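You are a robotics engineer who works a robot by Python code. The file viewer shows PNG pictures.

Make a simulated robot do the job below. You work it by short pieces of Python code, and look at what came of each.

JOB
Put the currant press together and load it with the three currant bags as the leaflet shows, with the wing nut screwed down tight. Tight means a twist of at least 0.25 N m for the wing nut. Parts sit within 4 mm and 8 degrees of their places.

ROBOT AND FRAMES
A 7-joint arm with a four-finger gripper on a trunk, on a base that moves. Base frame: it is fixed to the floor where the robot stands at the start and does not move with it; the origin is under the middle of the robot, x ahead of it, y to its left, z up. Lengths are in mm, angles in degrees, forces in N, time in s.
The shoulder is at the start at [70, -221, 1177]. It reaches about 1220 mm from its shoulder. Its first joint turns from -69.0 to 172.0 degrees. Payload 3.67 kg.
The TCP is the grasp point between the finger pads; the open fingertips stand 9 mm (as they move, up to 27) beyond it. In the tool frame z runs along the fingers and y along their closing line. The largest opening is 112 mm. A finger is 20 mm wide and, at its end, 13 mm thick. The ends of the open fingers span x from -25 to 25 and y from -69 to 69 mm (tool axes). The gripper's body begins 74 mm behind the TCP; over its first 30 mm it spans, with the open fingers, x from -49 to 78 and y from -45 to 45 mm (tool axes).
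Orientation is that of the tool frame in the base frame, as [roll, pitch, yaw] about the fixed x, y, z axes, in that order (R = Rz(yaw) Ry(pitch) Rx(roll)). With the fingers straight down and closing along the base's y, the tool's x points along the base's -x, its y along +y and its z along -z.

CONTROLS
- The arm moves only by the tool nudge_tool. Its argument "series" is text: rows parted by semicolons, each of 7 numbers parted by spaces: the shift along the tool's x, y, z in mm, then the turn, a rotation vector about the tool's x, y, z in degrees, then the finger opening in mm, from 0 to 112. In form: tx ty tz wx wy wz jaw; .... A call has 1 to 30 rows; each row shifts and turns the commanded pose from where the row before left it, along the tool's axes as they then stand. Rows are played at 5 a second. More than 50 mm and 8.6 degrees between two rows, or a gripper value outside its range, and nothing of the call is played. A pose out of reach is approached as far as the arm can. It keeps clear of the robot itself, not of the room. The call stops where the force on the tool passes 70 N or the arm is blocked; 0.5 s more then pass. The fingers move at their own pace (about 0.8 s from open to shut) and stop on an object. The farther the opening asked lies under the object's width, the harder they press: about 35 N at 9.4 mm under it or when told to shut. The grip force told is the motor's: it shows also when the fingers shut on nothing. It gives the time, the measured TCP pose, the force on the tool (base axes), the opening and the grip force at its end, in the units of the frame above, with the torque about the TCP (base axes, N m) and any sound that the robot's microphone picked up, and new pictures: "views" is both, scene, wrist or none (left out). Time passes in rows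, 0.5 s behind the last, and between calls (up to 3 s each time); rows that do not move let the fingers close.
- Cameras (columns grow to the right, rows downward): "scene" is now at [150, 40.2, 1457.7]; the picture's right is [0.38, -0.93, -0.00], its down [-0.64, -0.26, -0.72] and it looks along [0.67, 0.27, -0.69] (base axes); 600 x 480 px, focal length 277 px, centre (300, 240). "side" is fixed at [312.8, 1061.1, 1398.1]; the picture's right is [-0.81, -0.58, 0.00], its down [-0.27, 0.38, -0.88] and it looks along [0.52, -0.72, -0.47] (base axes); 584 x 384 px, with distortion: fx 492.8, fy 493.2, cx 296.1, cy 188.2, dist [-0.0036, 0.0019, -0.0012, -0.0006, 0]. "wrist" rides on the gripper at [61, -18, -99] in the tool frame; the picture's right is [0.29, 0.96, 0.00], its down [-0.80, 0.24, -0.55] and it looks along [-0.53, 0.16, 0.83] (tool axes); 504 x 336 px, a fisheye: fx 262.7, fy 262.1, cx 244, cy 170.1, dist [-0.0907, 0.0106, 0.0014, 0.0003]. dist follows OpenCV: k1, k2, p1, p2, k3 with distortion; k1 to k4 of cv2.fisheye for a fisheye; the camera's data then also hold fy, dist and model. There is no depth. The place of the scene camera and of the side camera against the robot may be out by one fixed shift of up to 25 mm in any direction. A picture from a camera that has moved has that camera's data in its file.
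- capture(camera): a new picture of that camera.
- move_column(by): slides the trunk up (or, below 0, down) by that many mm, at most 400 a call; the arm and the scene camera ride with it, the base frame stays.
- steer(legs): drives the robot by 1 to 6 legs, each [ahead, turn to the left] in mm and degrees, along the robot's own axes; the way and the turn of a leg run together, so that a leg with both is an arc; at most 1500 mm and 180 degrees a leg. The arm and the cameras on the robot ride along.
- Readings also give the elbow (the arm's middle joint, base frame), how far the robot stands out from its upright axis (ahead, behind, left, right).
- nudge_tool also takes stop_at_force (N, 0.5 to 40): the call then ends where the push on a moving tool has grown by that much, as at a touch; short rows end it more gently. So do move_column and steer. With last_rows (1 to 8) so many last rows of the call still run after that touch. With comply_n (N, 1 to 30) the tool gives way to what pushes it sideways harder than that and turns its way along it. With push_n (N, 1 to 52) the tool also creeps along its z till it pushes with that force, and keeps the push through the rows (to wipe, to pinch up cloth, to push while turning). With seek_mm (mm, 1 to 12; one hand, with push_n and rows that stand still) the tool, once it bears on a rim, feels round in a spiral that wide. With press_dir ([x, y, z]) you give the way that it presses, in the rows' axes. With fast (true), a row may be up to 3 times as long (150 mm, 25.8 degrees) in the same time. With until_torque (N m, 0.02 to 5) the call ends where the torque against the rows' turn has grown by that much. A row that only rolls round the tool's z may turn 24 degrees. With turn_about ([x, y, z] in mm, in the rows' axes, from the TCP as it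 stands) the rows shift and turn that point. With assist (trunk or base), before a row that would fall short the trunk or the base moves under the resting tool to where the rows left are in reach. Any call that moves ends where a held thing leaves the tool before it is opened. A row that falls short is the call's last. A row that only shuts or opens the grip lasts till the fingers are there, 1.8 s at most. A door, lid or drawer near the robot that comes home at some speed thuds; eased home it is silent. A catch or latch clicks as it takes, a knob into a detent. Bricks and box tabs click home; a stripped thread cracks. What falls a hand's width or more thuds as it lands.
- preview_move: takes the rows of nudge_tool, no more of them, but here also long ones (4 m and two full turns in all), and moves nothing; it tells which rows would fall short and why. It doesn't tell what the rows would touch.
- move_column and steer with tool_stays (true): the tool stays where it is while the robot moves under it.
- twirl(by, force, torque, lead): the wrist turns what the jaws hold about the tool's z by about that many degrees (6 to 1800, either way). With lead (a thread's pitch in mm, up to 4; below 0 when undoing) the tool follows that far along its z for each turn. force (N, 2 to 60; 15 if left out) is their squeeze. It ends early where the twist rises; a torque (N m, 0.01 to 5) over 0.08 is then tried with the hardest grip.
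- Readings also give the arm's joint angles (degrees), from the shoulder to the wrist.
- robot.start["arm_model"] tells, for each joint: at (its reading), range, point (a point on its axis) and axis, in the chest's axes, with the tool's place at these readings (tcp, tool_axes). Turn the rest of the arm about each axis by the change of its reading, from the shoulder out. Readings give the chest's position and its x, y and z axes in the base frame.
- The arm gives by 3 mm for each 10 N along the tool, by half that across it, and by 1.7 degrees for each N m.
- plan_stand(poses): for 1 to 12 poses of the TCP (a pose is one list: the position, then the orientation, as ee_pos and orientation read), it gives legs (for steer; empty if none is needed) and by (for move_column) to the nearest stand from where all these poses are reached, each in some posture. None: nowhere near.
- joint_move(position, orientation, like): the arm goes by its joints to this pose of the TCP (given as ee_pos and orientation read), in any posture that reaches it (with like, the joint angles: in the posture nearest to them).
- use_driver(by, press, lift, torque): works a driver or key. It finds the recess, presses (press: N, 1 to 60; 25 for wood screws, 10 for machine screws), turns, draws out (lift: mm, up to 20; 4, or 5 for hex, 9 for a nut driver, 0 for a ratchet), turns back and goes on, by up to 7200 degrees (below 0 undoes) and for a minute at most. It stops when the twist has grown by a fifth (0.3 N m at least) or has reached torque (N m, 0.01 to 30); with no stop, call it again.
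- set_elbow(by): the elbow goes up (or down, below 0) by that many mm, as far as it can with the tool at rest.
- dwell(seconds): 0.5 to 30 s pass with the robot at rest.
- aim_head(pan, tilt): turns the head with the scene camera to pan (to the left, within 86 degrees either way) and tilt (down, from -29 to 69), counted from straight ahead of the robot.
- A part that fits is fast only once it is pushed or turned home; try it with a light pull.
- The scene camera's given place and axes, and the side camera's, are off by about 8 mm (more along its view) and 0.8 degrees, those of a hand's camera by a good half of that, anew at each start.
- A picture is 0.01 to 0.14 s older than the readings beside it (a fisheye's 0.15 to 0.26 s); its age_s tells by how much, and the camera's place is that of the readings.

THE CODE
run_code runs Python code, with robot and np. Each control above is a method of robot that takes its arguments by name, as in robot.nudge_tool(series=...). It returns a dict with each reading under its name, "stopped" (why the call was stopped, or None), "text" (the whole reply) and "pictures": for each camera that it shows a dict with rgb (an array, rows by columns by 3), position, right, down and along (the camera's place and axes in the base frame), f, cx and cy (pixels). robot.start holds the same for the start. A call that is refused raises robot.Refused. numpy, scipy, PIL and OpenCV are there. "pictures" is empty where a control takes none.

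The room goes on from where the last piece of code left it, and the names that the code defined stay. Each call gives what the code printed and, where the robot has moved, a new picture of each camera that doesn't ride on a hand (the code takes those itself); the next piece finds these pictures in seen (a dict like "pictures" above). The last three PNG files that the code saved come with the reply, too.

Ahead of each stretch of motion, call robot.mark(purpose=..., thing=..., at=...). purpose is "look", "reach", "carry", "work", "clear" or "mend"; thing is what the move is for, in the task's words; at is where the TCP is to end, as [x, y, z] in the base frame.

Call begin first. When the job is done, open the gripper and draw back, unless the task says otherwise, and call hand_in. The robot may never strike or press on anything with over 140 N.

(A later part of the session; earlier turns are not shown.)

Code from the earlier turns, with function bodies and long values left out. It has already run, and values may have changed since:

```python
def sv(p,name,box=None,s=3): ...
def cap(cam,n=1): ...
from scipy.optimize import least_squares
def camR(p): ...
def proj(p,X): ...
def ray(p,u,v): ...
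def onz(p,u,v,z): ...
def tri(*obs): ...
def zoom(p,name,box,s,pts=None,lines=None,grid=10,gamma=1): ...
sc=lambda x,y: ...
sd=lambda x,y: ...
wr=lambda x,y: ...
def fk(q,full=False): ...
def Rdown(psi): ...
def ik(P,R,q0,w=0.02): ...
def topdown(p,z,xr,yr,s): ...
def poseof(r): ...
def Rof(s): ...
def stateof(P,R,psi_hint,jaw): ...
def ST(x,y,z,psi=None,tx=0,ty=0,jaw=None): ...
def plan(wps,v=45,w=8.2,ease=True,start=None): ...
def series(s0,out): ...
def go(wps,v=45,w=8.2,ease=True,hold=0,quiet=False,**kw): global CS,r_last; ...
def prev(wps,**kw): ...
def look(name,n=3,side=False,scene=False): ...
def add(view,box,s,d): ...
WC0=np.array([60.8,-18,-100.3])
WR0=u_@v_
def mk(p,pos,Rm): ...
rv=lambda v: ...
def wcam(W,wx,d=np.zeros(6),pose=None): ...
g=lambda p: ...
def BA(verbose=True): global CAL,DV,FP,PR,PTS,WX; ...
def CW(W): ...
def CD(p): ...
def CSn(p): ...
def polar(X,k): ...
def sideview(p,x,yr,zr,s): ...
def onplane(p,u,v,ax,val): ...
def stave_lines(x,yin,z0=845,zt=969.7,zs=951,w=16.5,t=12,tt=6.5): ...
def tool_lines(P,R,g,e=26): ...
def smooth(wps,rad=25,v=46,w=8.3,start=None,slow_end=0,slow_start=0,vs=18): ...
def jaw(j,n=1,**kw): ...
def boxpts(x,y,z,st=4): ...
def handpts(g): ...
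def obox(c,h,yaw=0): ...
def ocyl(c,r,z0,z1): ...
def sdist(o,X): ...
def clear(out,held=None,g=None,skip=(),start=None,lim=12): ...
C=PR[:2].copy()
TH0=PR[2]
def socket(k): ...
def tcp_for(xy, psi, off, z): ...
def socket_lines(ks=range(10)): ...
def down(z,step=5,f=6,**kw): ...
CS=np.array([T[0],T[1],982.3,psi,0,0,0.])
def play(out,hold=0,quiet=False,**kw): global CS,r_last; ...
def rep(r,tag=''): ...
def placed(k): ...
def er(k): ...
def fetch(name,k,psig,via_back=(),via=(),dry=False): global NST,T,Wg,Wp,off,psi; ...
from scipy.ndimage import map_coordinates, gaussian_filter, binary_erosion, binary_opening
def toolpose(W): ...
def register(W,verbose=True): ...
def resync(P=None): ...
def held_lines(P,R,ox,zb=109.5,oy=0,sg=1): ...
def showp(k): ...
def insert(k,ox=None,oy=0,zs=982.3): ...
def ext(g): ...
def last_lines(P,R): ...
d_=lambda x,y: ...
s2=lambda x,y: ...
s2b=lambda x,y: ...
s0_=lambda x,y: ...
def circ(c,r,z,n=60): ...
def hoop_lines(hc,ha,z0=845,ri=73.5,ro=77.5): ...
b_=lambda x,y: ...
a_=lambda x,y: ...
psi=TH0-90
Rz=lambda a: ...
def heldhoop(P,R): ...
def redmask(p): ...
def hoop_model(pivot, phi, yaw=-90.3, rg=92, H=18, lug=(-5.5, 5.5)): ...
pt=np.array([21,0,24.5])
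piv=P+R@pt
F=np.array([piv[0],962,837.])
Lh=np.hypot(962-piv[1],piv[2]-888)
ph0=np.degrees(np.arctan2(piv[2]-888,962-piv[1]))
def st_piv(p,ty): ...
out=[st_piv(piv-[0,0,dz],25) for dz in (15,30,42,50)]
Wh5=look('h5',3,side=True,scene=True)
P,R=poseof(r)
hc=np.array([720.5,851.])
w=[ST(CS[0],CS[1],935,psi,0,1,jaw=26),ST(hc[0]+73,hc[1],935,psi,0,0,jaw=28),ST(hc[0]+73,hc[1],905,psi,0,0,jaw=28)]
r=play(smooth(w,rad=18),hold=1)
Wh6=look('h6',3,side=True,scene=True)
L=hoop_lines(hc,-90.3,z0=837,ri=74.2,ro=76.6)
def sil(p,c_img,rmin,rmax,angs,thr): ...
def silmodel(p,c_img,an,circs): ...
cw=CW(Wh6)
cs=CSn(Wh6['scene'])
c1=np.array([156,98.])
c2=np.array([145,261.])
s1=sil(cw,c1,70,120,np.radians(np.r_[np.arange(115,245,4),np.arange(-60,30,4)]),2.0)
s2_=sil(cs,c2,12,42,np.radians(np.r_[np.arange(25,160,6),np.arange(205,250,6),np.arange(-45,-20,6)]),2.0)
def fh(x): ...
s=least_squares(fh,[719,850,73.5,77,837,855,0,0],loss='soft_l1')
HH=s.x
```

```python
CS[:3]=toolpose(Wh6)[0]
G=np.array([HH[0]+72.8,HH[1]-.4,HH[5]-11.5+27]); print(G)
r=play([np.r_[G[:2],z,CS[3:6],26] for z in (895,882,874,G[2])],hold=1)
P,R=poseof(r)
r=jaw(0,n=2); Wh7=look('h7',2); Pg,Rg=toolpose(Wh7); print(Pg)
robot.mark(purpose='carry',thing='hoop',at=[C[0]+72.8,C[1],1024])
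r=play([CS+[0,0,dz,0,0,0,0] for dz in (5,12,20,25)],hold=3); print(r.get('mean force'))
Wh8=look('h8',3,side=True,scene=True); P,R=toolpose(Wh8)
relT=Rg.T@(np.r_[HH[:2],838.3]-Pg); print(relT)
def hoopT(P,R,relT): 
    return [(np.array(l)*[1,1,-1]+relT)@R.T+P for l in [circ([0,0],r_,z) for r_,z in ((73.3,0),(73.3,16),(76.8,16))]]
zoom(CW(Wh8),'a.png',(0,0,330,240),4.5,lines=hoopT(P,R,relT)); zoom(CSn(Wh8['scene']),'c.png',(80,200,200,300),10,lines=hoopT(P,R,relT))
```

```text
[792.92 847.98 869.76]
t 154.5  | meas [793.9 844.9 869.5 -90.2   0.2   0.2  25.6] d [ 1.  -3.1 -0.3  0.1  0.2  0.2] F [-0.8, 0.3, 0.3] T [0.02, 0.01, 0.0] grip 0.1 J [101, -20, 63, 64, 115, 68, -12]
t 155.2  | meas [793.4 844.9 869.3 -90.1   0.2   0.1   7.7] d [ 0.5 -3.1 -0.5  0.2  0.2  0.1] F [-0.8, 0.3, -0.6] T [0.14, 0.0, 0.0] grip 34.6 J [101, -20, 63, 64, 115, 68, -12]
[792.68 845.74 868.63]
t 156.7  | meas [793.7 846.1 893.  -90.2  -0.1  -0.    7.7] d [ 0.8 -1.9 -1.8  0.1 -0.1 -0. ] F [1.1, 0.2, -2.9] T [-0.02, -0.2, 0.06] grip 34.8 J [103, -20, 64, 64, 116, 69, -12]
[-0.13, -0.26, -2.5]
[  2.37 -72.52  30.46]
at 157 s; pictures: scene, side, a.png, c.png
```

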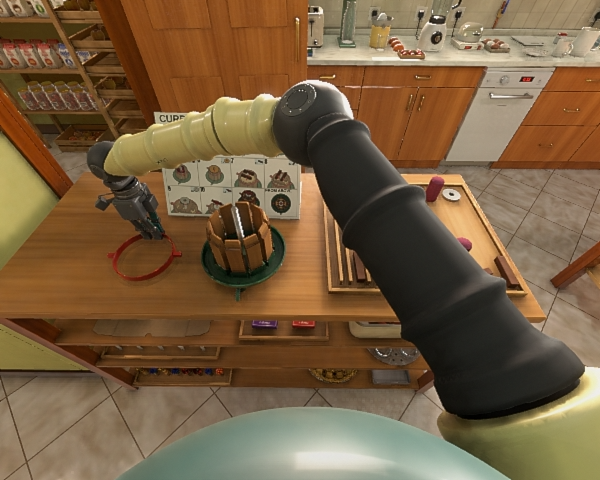

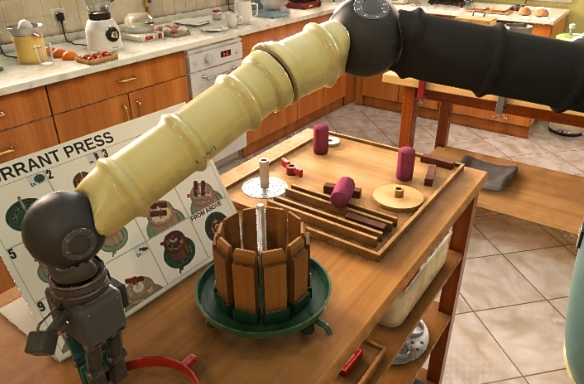

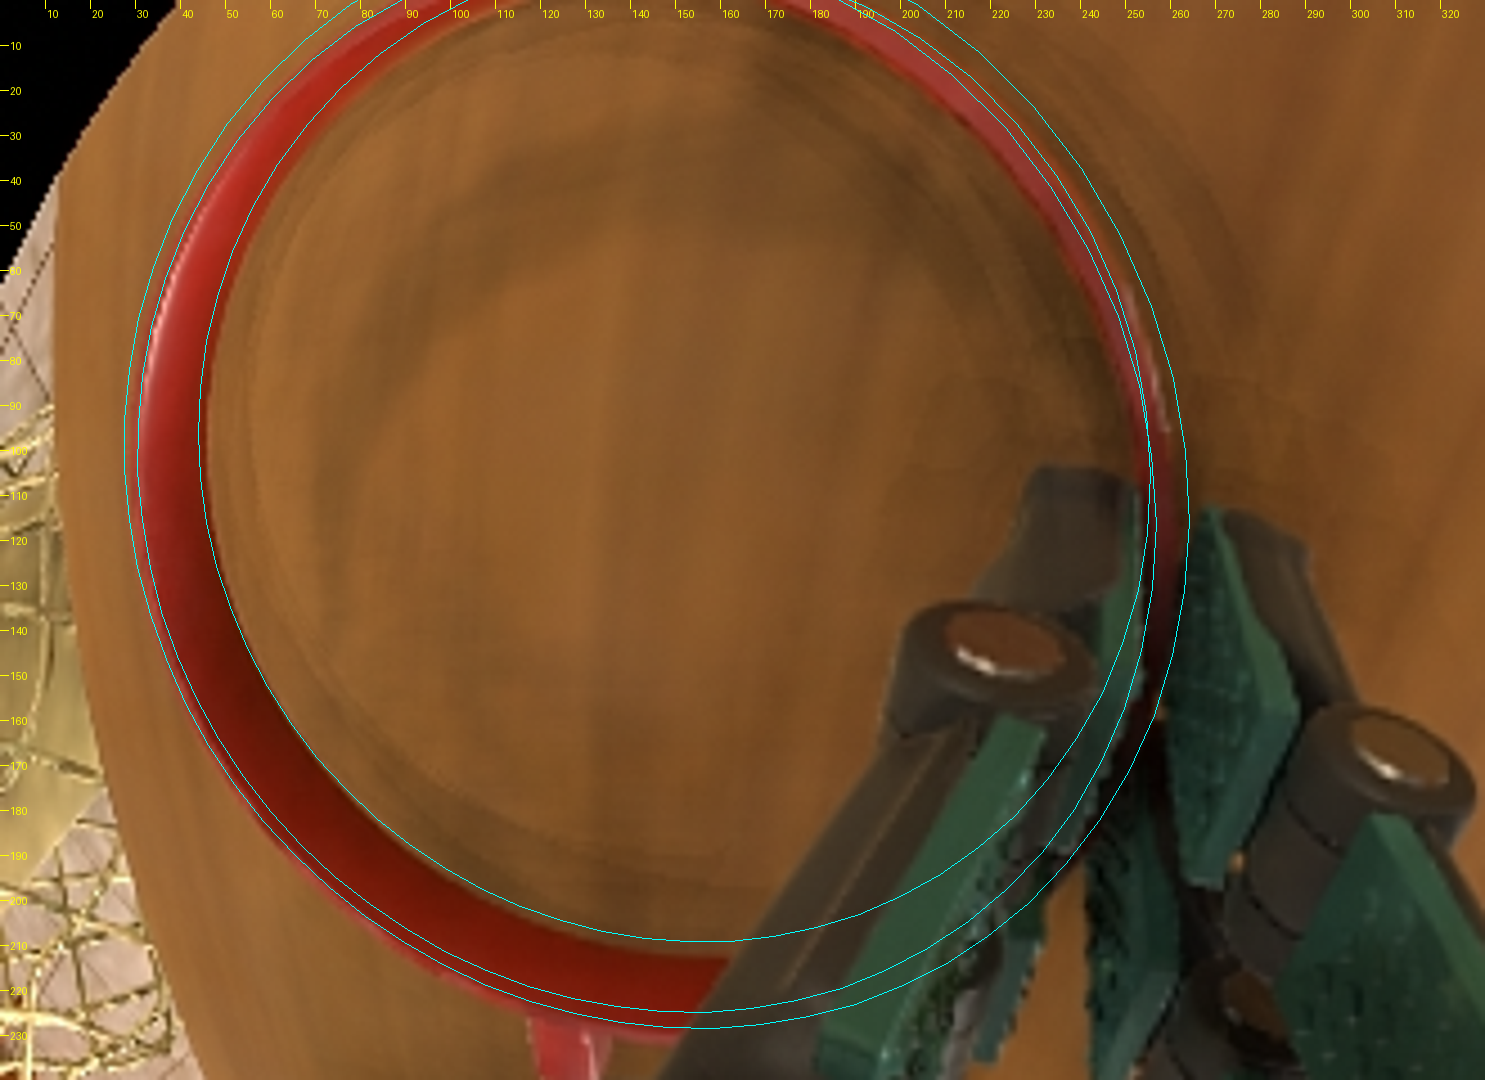

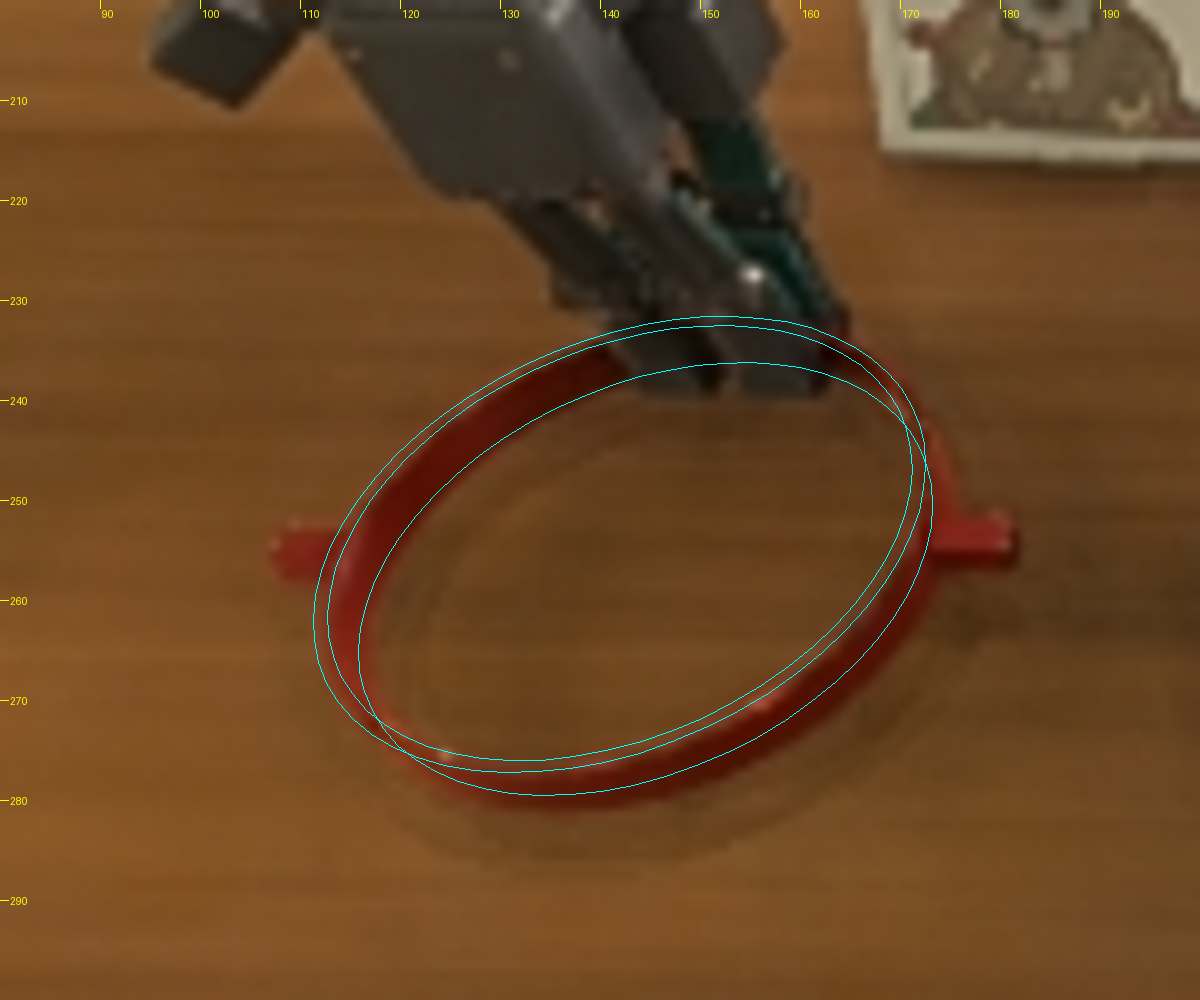

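```python
r=robot.dwell(seconds=1.5); r_last=r
Wh9=look('h9',3)
def fit_hoop(W,x0=(0,-72.7,30.5,0,0),show=None):
    ct=mk(W,WC0+WX[:3],rv(WX[3:])@WR0); ci=np.array([146,108.])
    s1=sil(ct,ci,85,135,np.radians(np.r_[np.arange(105,232,3),np.arange(-66,-8,3)]),2.0)
    def circs(x): return [(circ([0,0],r_,-z,120))@rv([x[3],x[4],0]).T+x[:3] for r_ in (73.1,77.0) for z in (0,16)]
    def f(x):
        a,b=silmodel(ct,ci,s1[:,0],circs(x)); return np.r_[a-s1[:,1],b-s1[:,2]]
    s=least_squares(f,x0,loss='soft_l1'); print(s.x,np.std(s.fun),len(s1))
    if show: zoom(ct,show,(0,0,330,240),4.5,lines=circs(s.x))
    return s.x
fit_hoop(Wh7); fit_hoop(Wh8); xh=fit_hoop(Wh9,show='a.png')
```

```text
[ -1.34 -72.65  29.65  -0.83  -0.1 ] 0.8686523469385345 58
[ -0.95 -73.29  32.    -0.78  -0.87] 0.6166028283884117 58
[ -0.91 -73.29  31.99  -0.89  -0.89] 0.6110204809572806 58
at 158 s; pictures: scene, side, a.png
```

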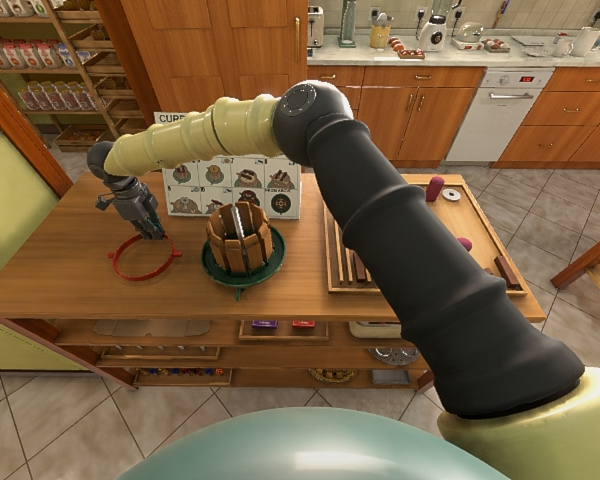

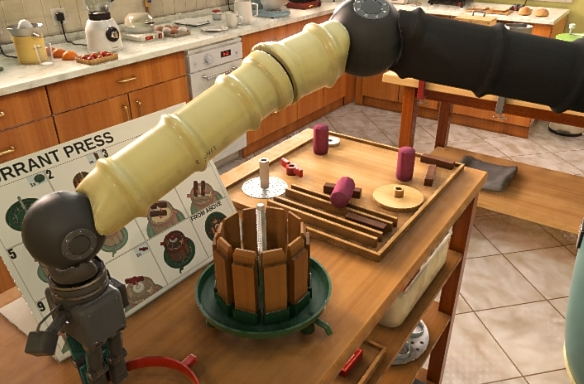

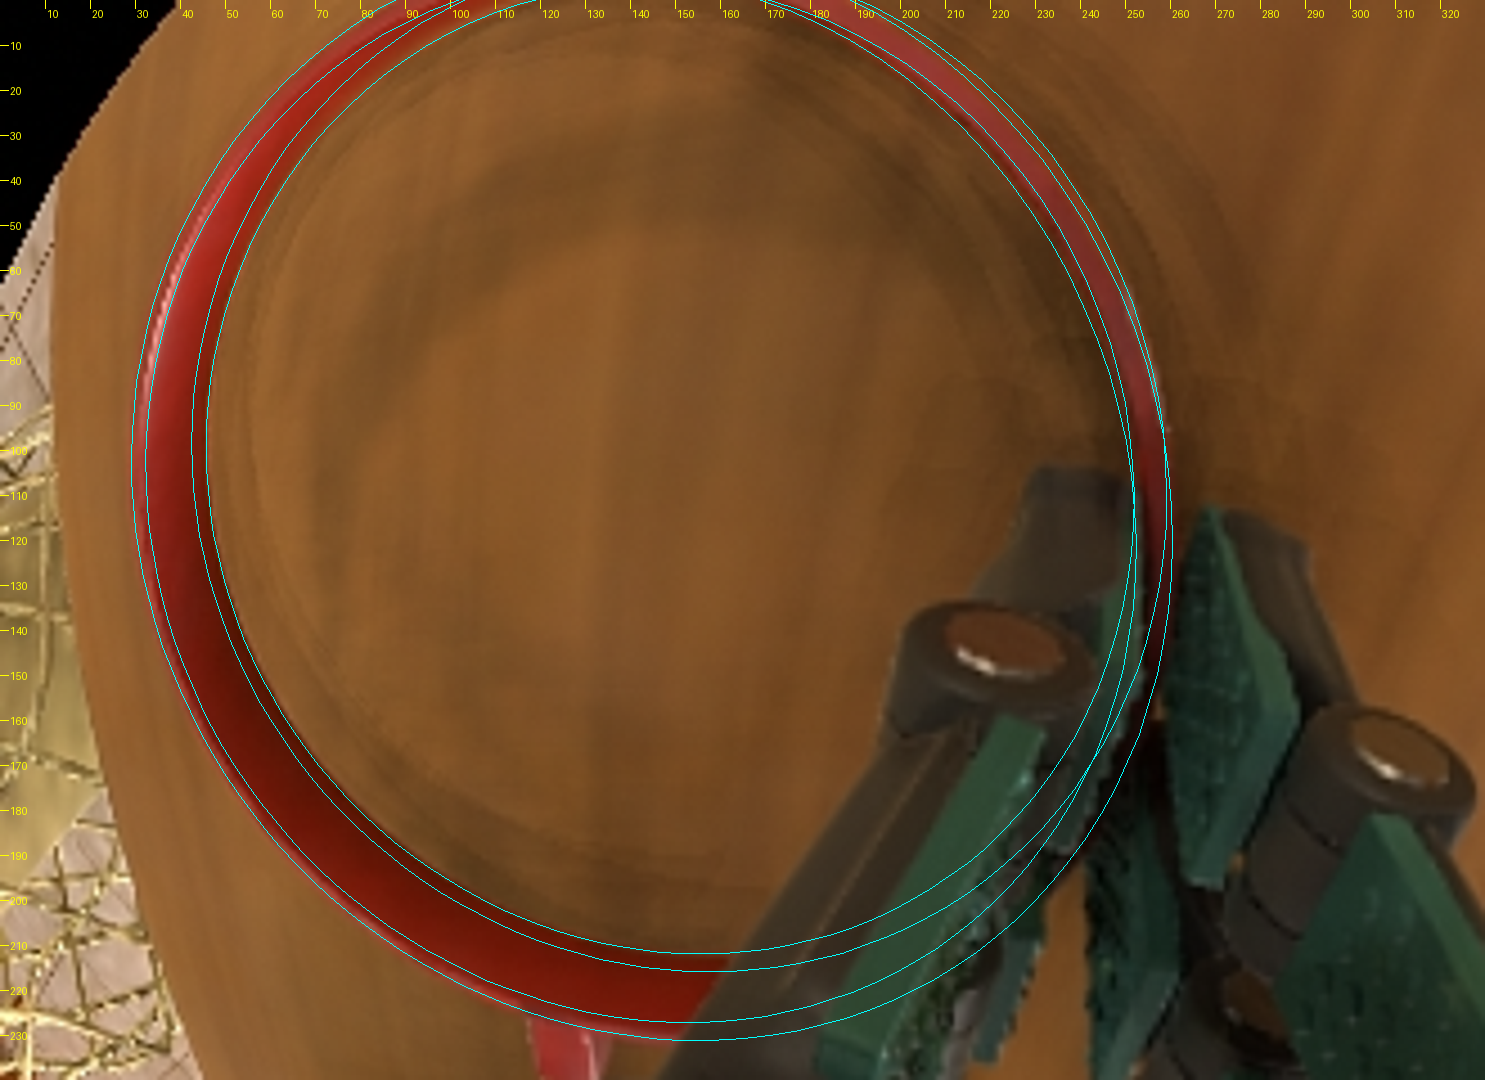

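```python
psi=-92.5; Th=tcp_for(C,psi,xh[:2],1037); print(Th)
heldH=np.vstack([circ(xh[:2],r_,z) for r_ in (73,77) for z in (16,33)]+[np.array([[s_*98,-73,28] for s_ in (1,-1)])])
w=[ST(CS[0],CS[1],1085,psi,jaw=0),ST(Th[0],Th[1]+90,1105,psi),ST(Th[0],Th[1],1105,psi),ST(*Th,psi)]
o=smooth(w,rad=28,v=38,vs=12); c=clear(o,heldH,8,lim=25); assert c>4
r=play(o,hold=1)
Wh10=look('h10',3,side=True,scene=True); P,R=toolpose(Wh10); xh2=fit_hoop(Wh10)
print('hoop centre',P+R@xh[:3]-np.r_[C,0])
Ls=[l for k in range(10) for l in [np.array([np.r_[socket(k)+a*er(k)[0]+b*er(k)[1],996.5] for a,b in ((-7,15),(-4,15),(-4,-15),(-7,-15),(-7,15))])]]
zoom(CW(Wh10),'a.png',(0,0,330,260),4.5,lines=Ls); zoom(CD(Wh10['side']),'b.png',(190,170,340,300),10,lines=hoopT(P,R,xh[:3]),gamma=.8)
```

```text
[ 808.55  575.52 1037.  ]
rows 16 close: {('held', 'S2'): (7.5, 15), ('held', 'S1'): (7.5, 15), ('held', 'S0'): (7.5, 15), ('held', 'S9'): (7.5, 15), ('held', 'S8'): (7.5, 15), ('held', 'S7'): (7.5, 15), ('held', 'S6'): (7.5, 15), ('held', 'S5'): (7.5, 15), ('held', 'S4'): (7.5, 15), ('held', 'S3'): (7.5, 15), ('hand', 'S1'): (13.7, 15), ('hand', 'S0'): (13.7, 15), ('hand', 'S9'): (13.7, 15)}
t 161.8  | meas [ 808.5  573.2 1037.4  -92.5    0.2    0.     7.7] d [-0.1 -2.3  0.4  0.   0.2  0. ] F [0.6, 0.3, -2.0] T [0.01, -0.19, -0.02] grip 34.9 J [117, 11, 66, 96, 116, 71, -11]
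[ -3.36 -69.91  25.04  -5.18   4.2 ] 5.003572808178394 58
hoop centre [   0.17   -2.38 1005.31]
at 162 s; pictures: scene, side, a.png, b.png
```

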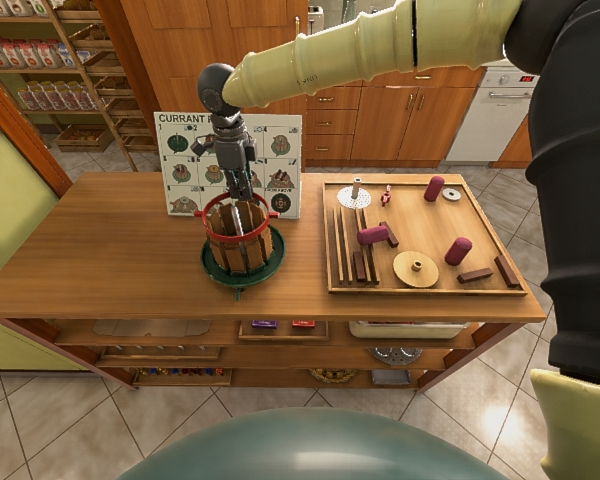

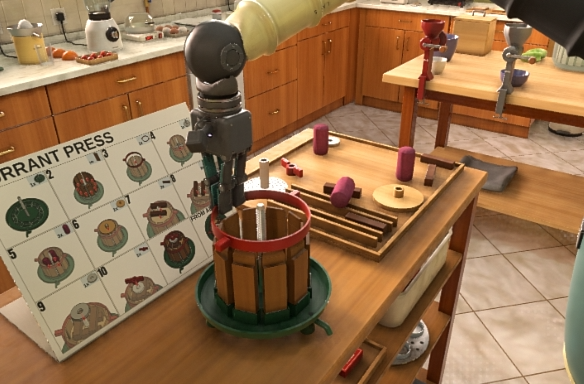

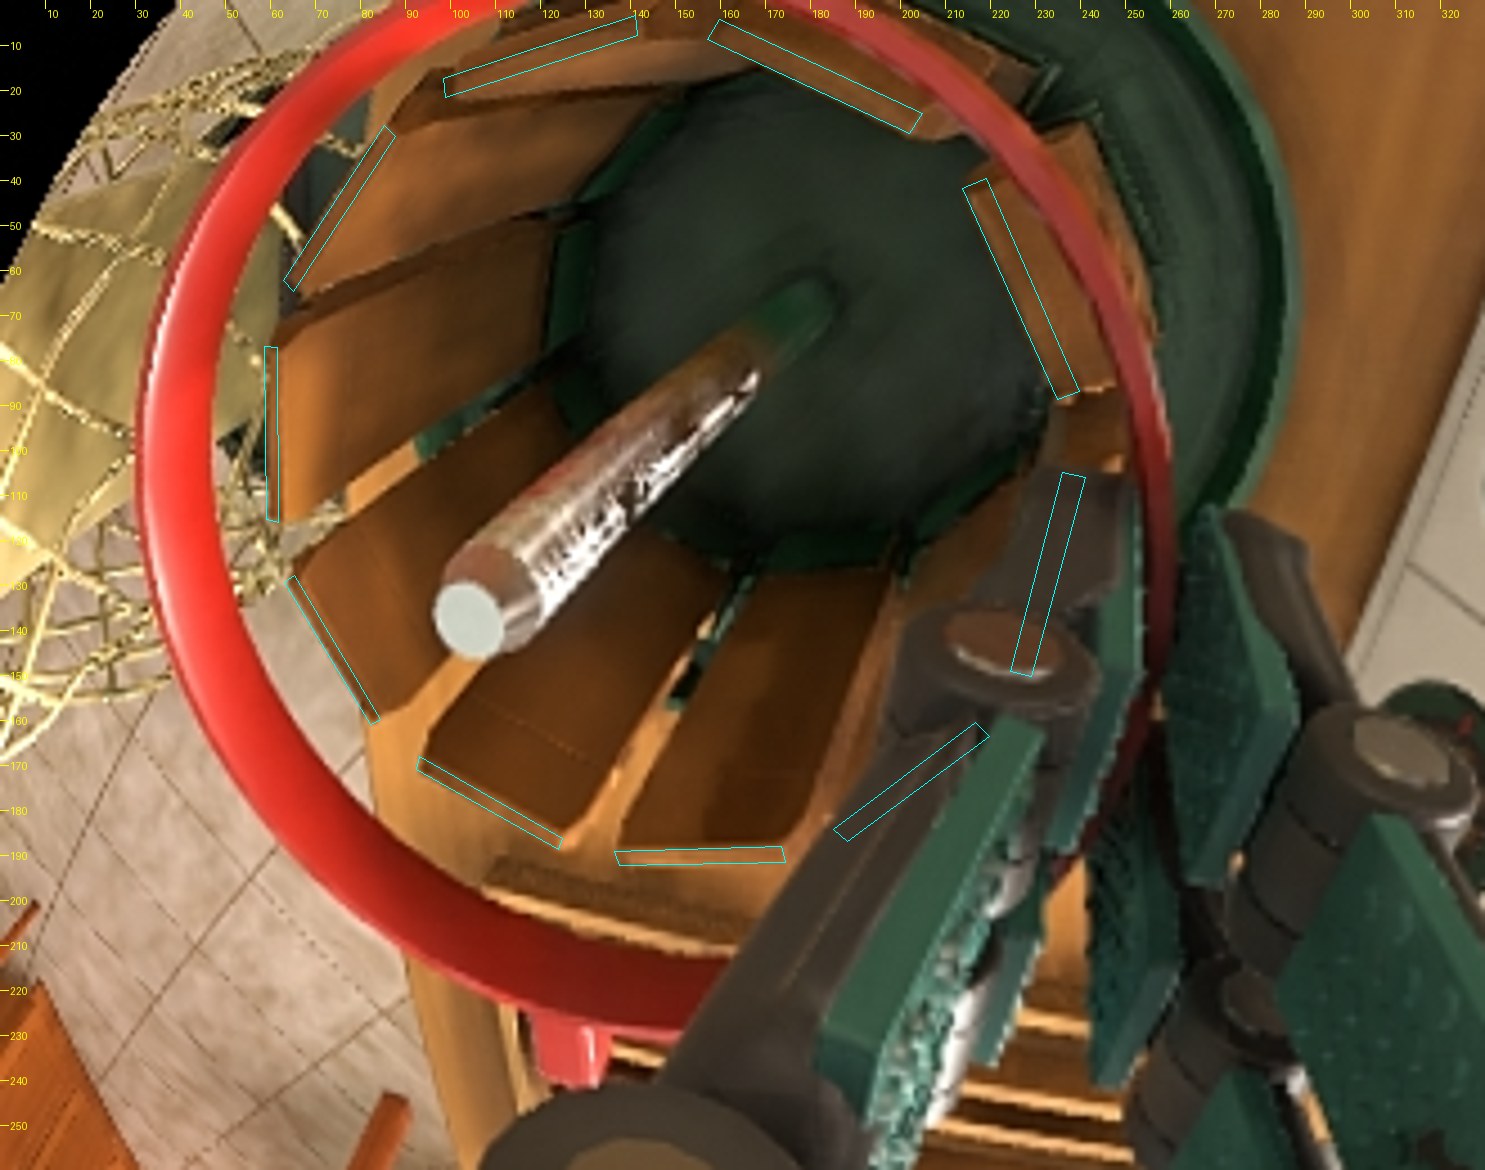

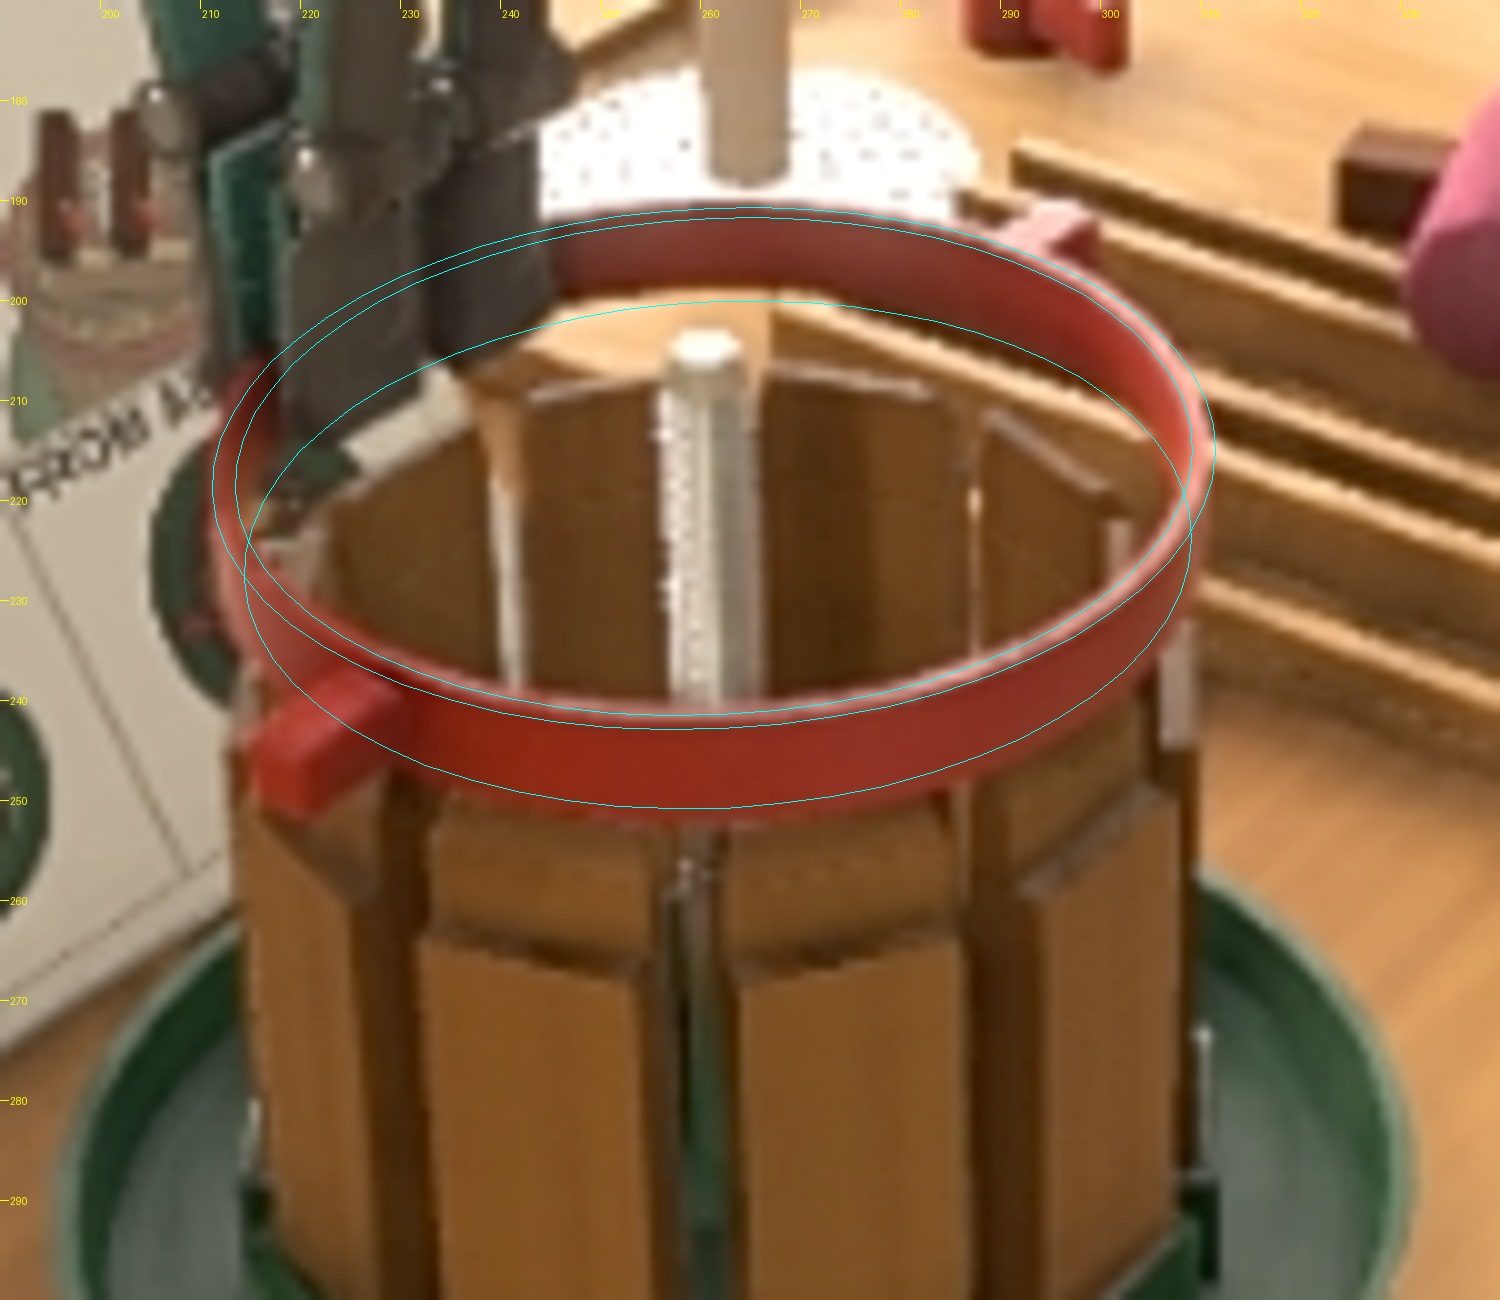

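```python
CS[:3]=P
out=[np.r_[Th[0]-.2,Th[1]-.2,z,CS[3:]] for z in (1034,1030.5,1027.5,1024.6)]
r=play(out,hold=1,stop_at_force=4)
Wh11=look('h11',2,side=True); P,R=toolpose(Wh11); print(P+R@xh[:3]-np.r_[C,0])
zoom(CW(Wh11),'a.png',(0,0,330,260),4,lines=Ls); zoom(CD(Wh11['side']),'b.png',(190,170,340,300),9,gamma=.8)
```

```text
t 163.3 stopped in row 5: the force on the tool changed by as much a | meas [ 810.5  575.8 1026.3  -92.5    0.2    0.     7.7] d [2.1 0.5 1.7 0.  0.2 0. ] F [-0.5, -0.4, -2.8] T [-0.03, -0.2, -0.01] grip 34.8 J [116, 11, 66, 96, 115, 70, -11]
[  1.24   0.45 993.66]
at 163 s; pictures: scene, side, a.png, b.png
```

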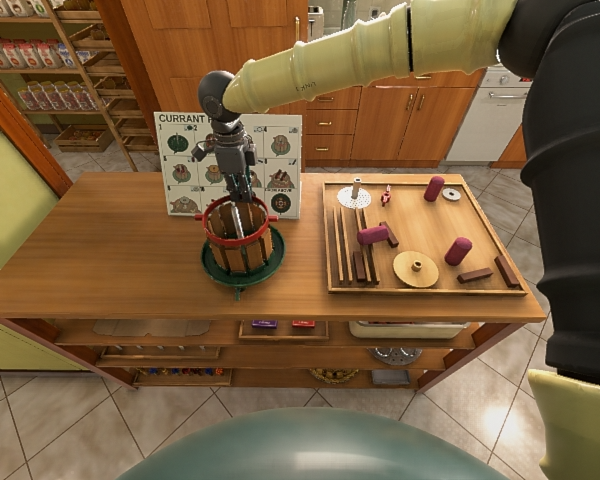

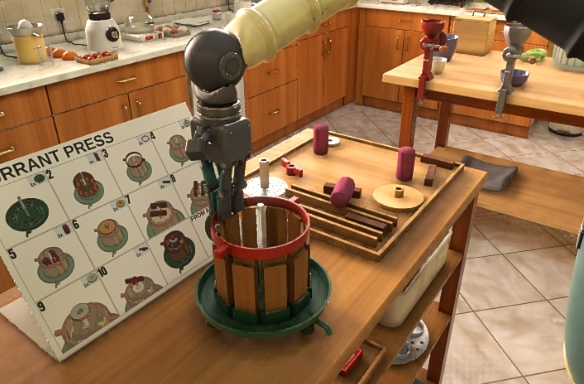

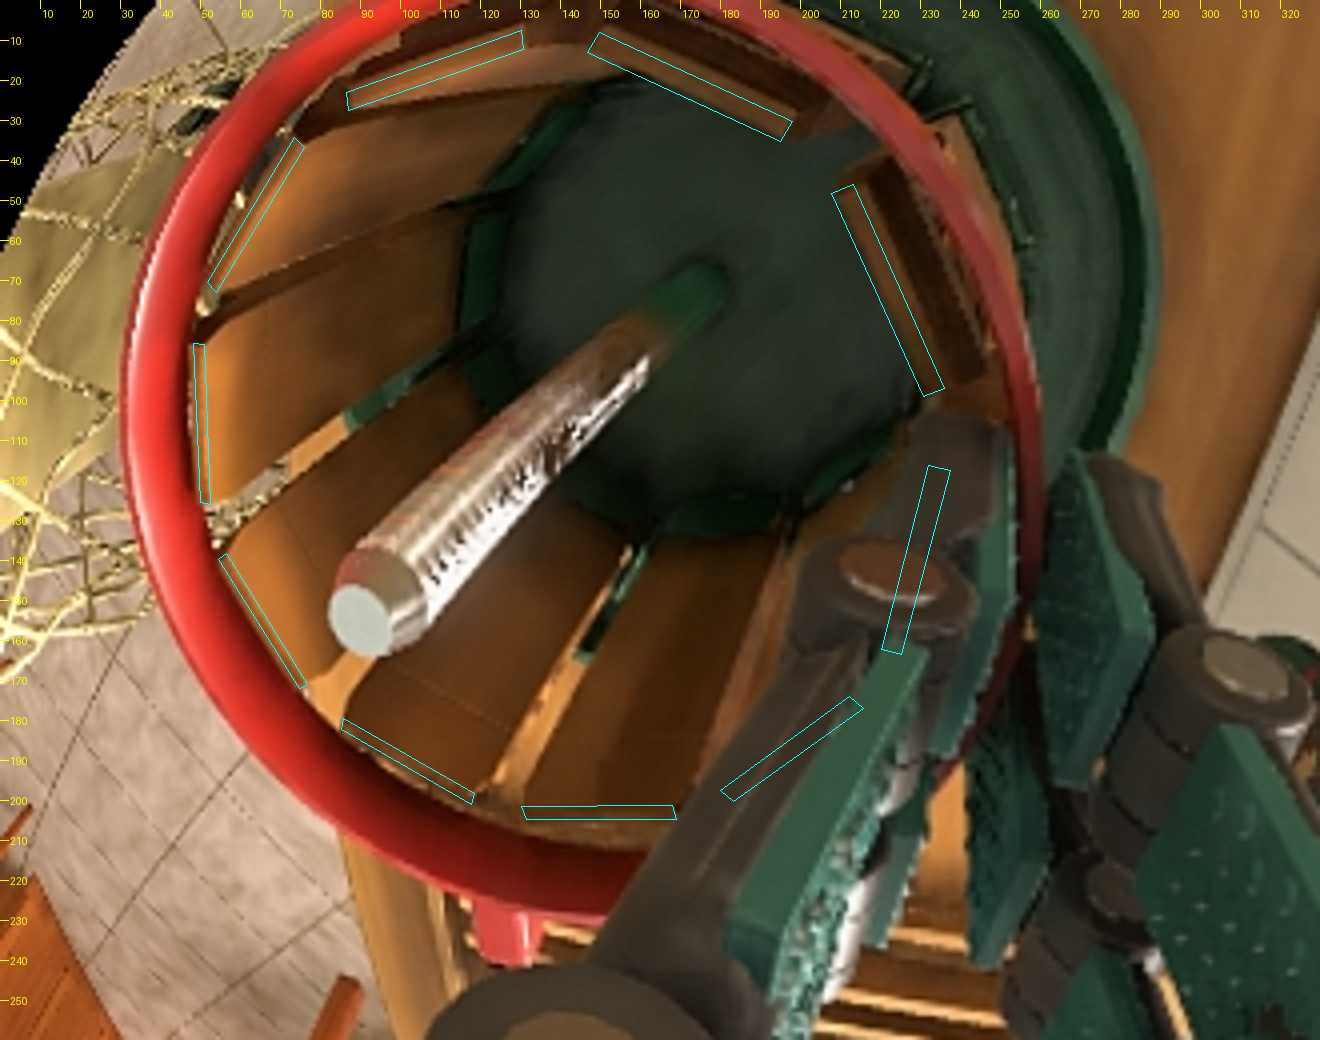

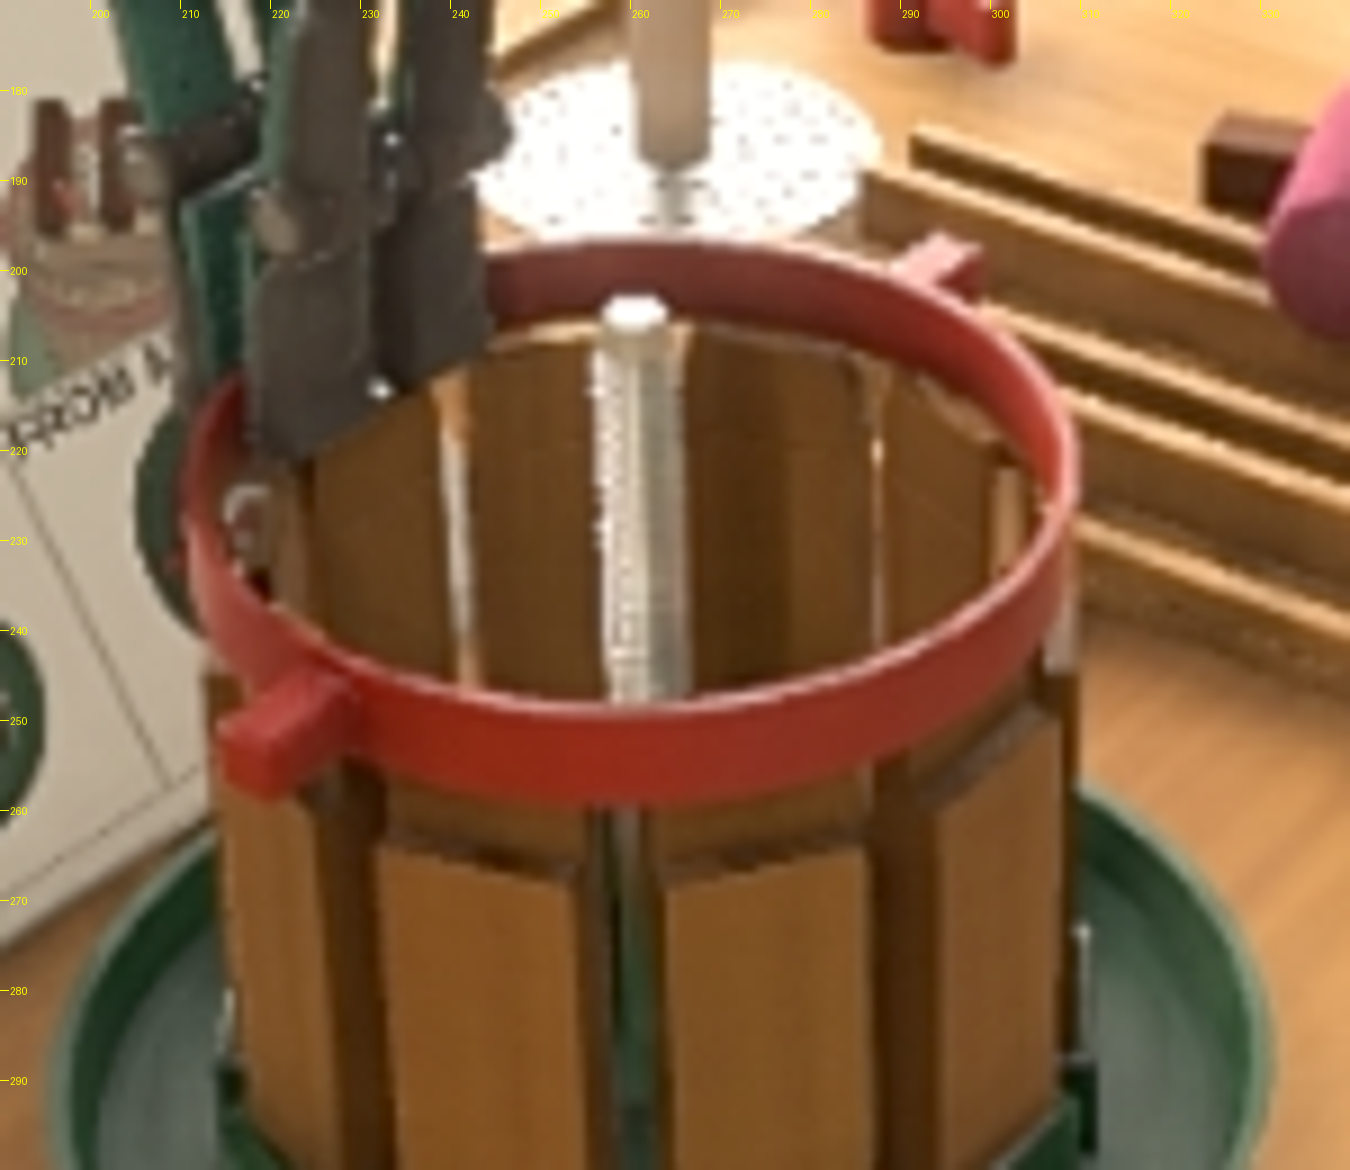

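```python
CS[:3]=P
robot.mark(purpose='clear',thing='hoop',at=[CS[0],CS[1],1095])
r=jaw(20,n=3)
Wh12=look('h12',3,side=True,scene=True)
L=hoop_lines(C,TH0-90,z0=976.5,ri=73.3,ro=76.8)
zoom(CW(Wh12),'a.png',(0,0,330,260),4,lines=L); zoom(CD(Wh12['side']),'b.png',(190,170,340,300),9,gamma=.8,lines=L)
```

```text
t 164.5  | meas [ 808.6  575.1 1027.7  -92.4    0.3   -0.1   19.9] d [-1.2 -0.9  2.1  0.1  0.3 -0.1] F [1.2, 0.0, 1.6] T [-0.06, 0.06, 0.03] grip 0.1 J [116, 11, 66, 96, 116, 70, -11]
at 165 s; pictures: scene, side, a.png, b.png
```

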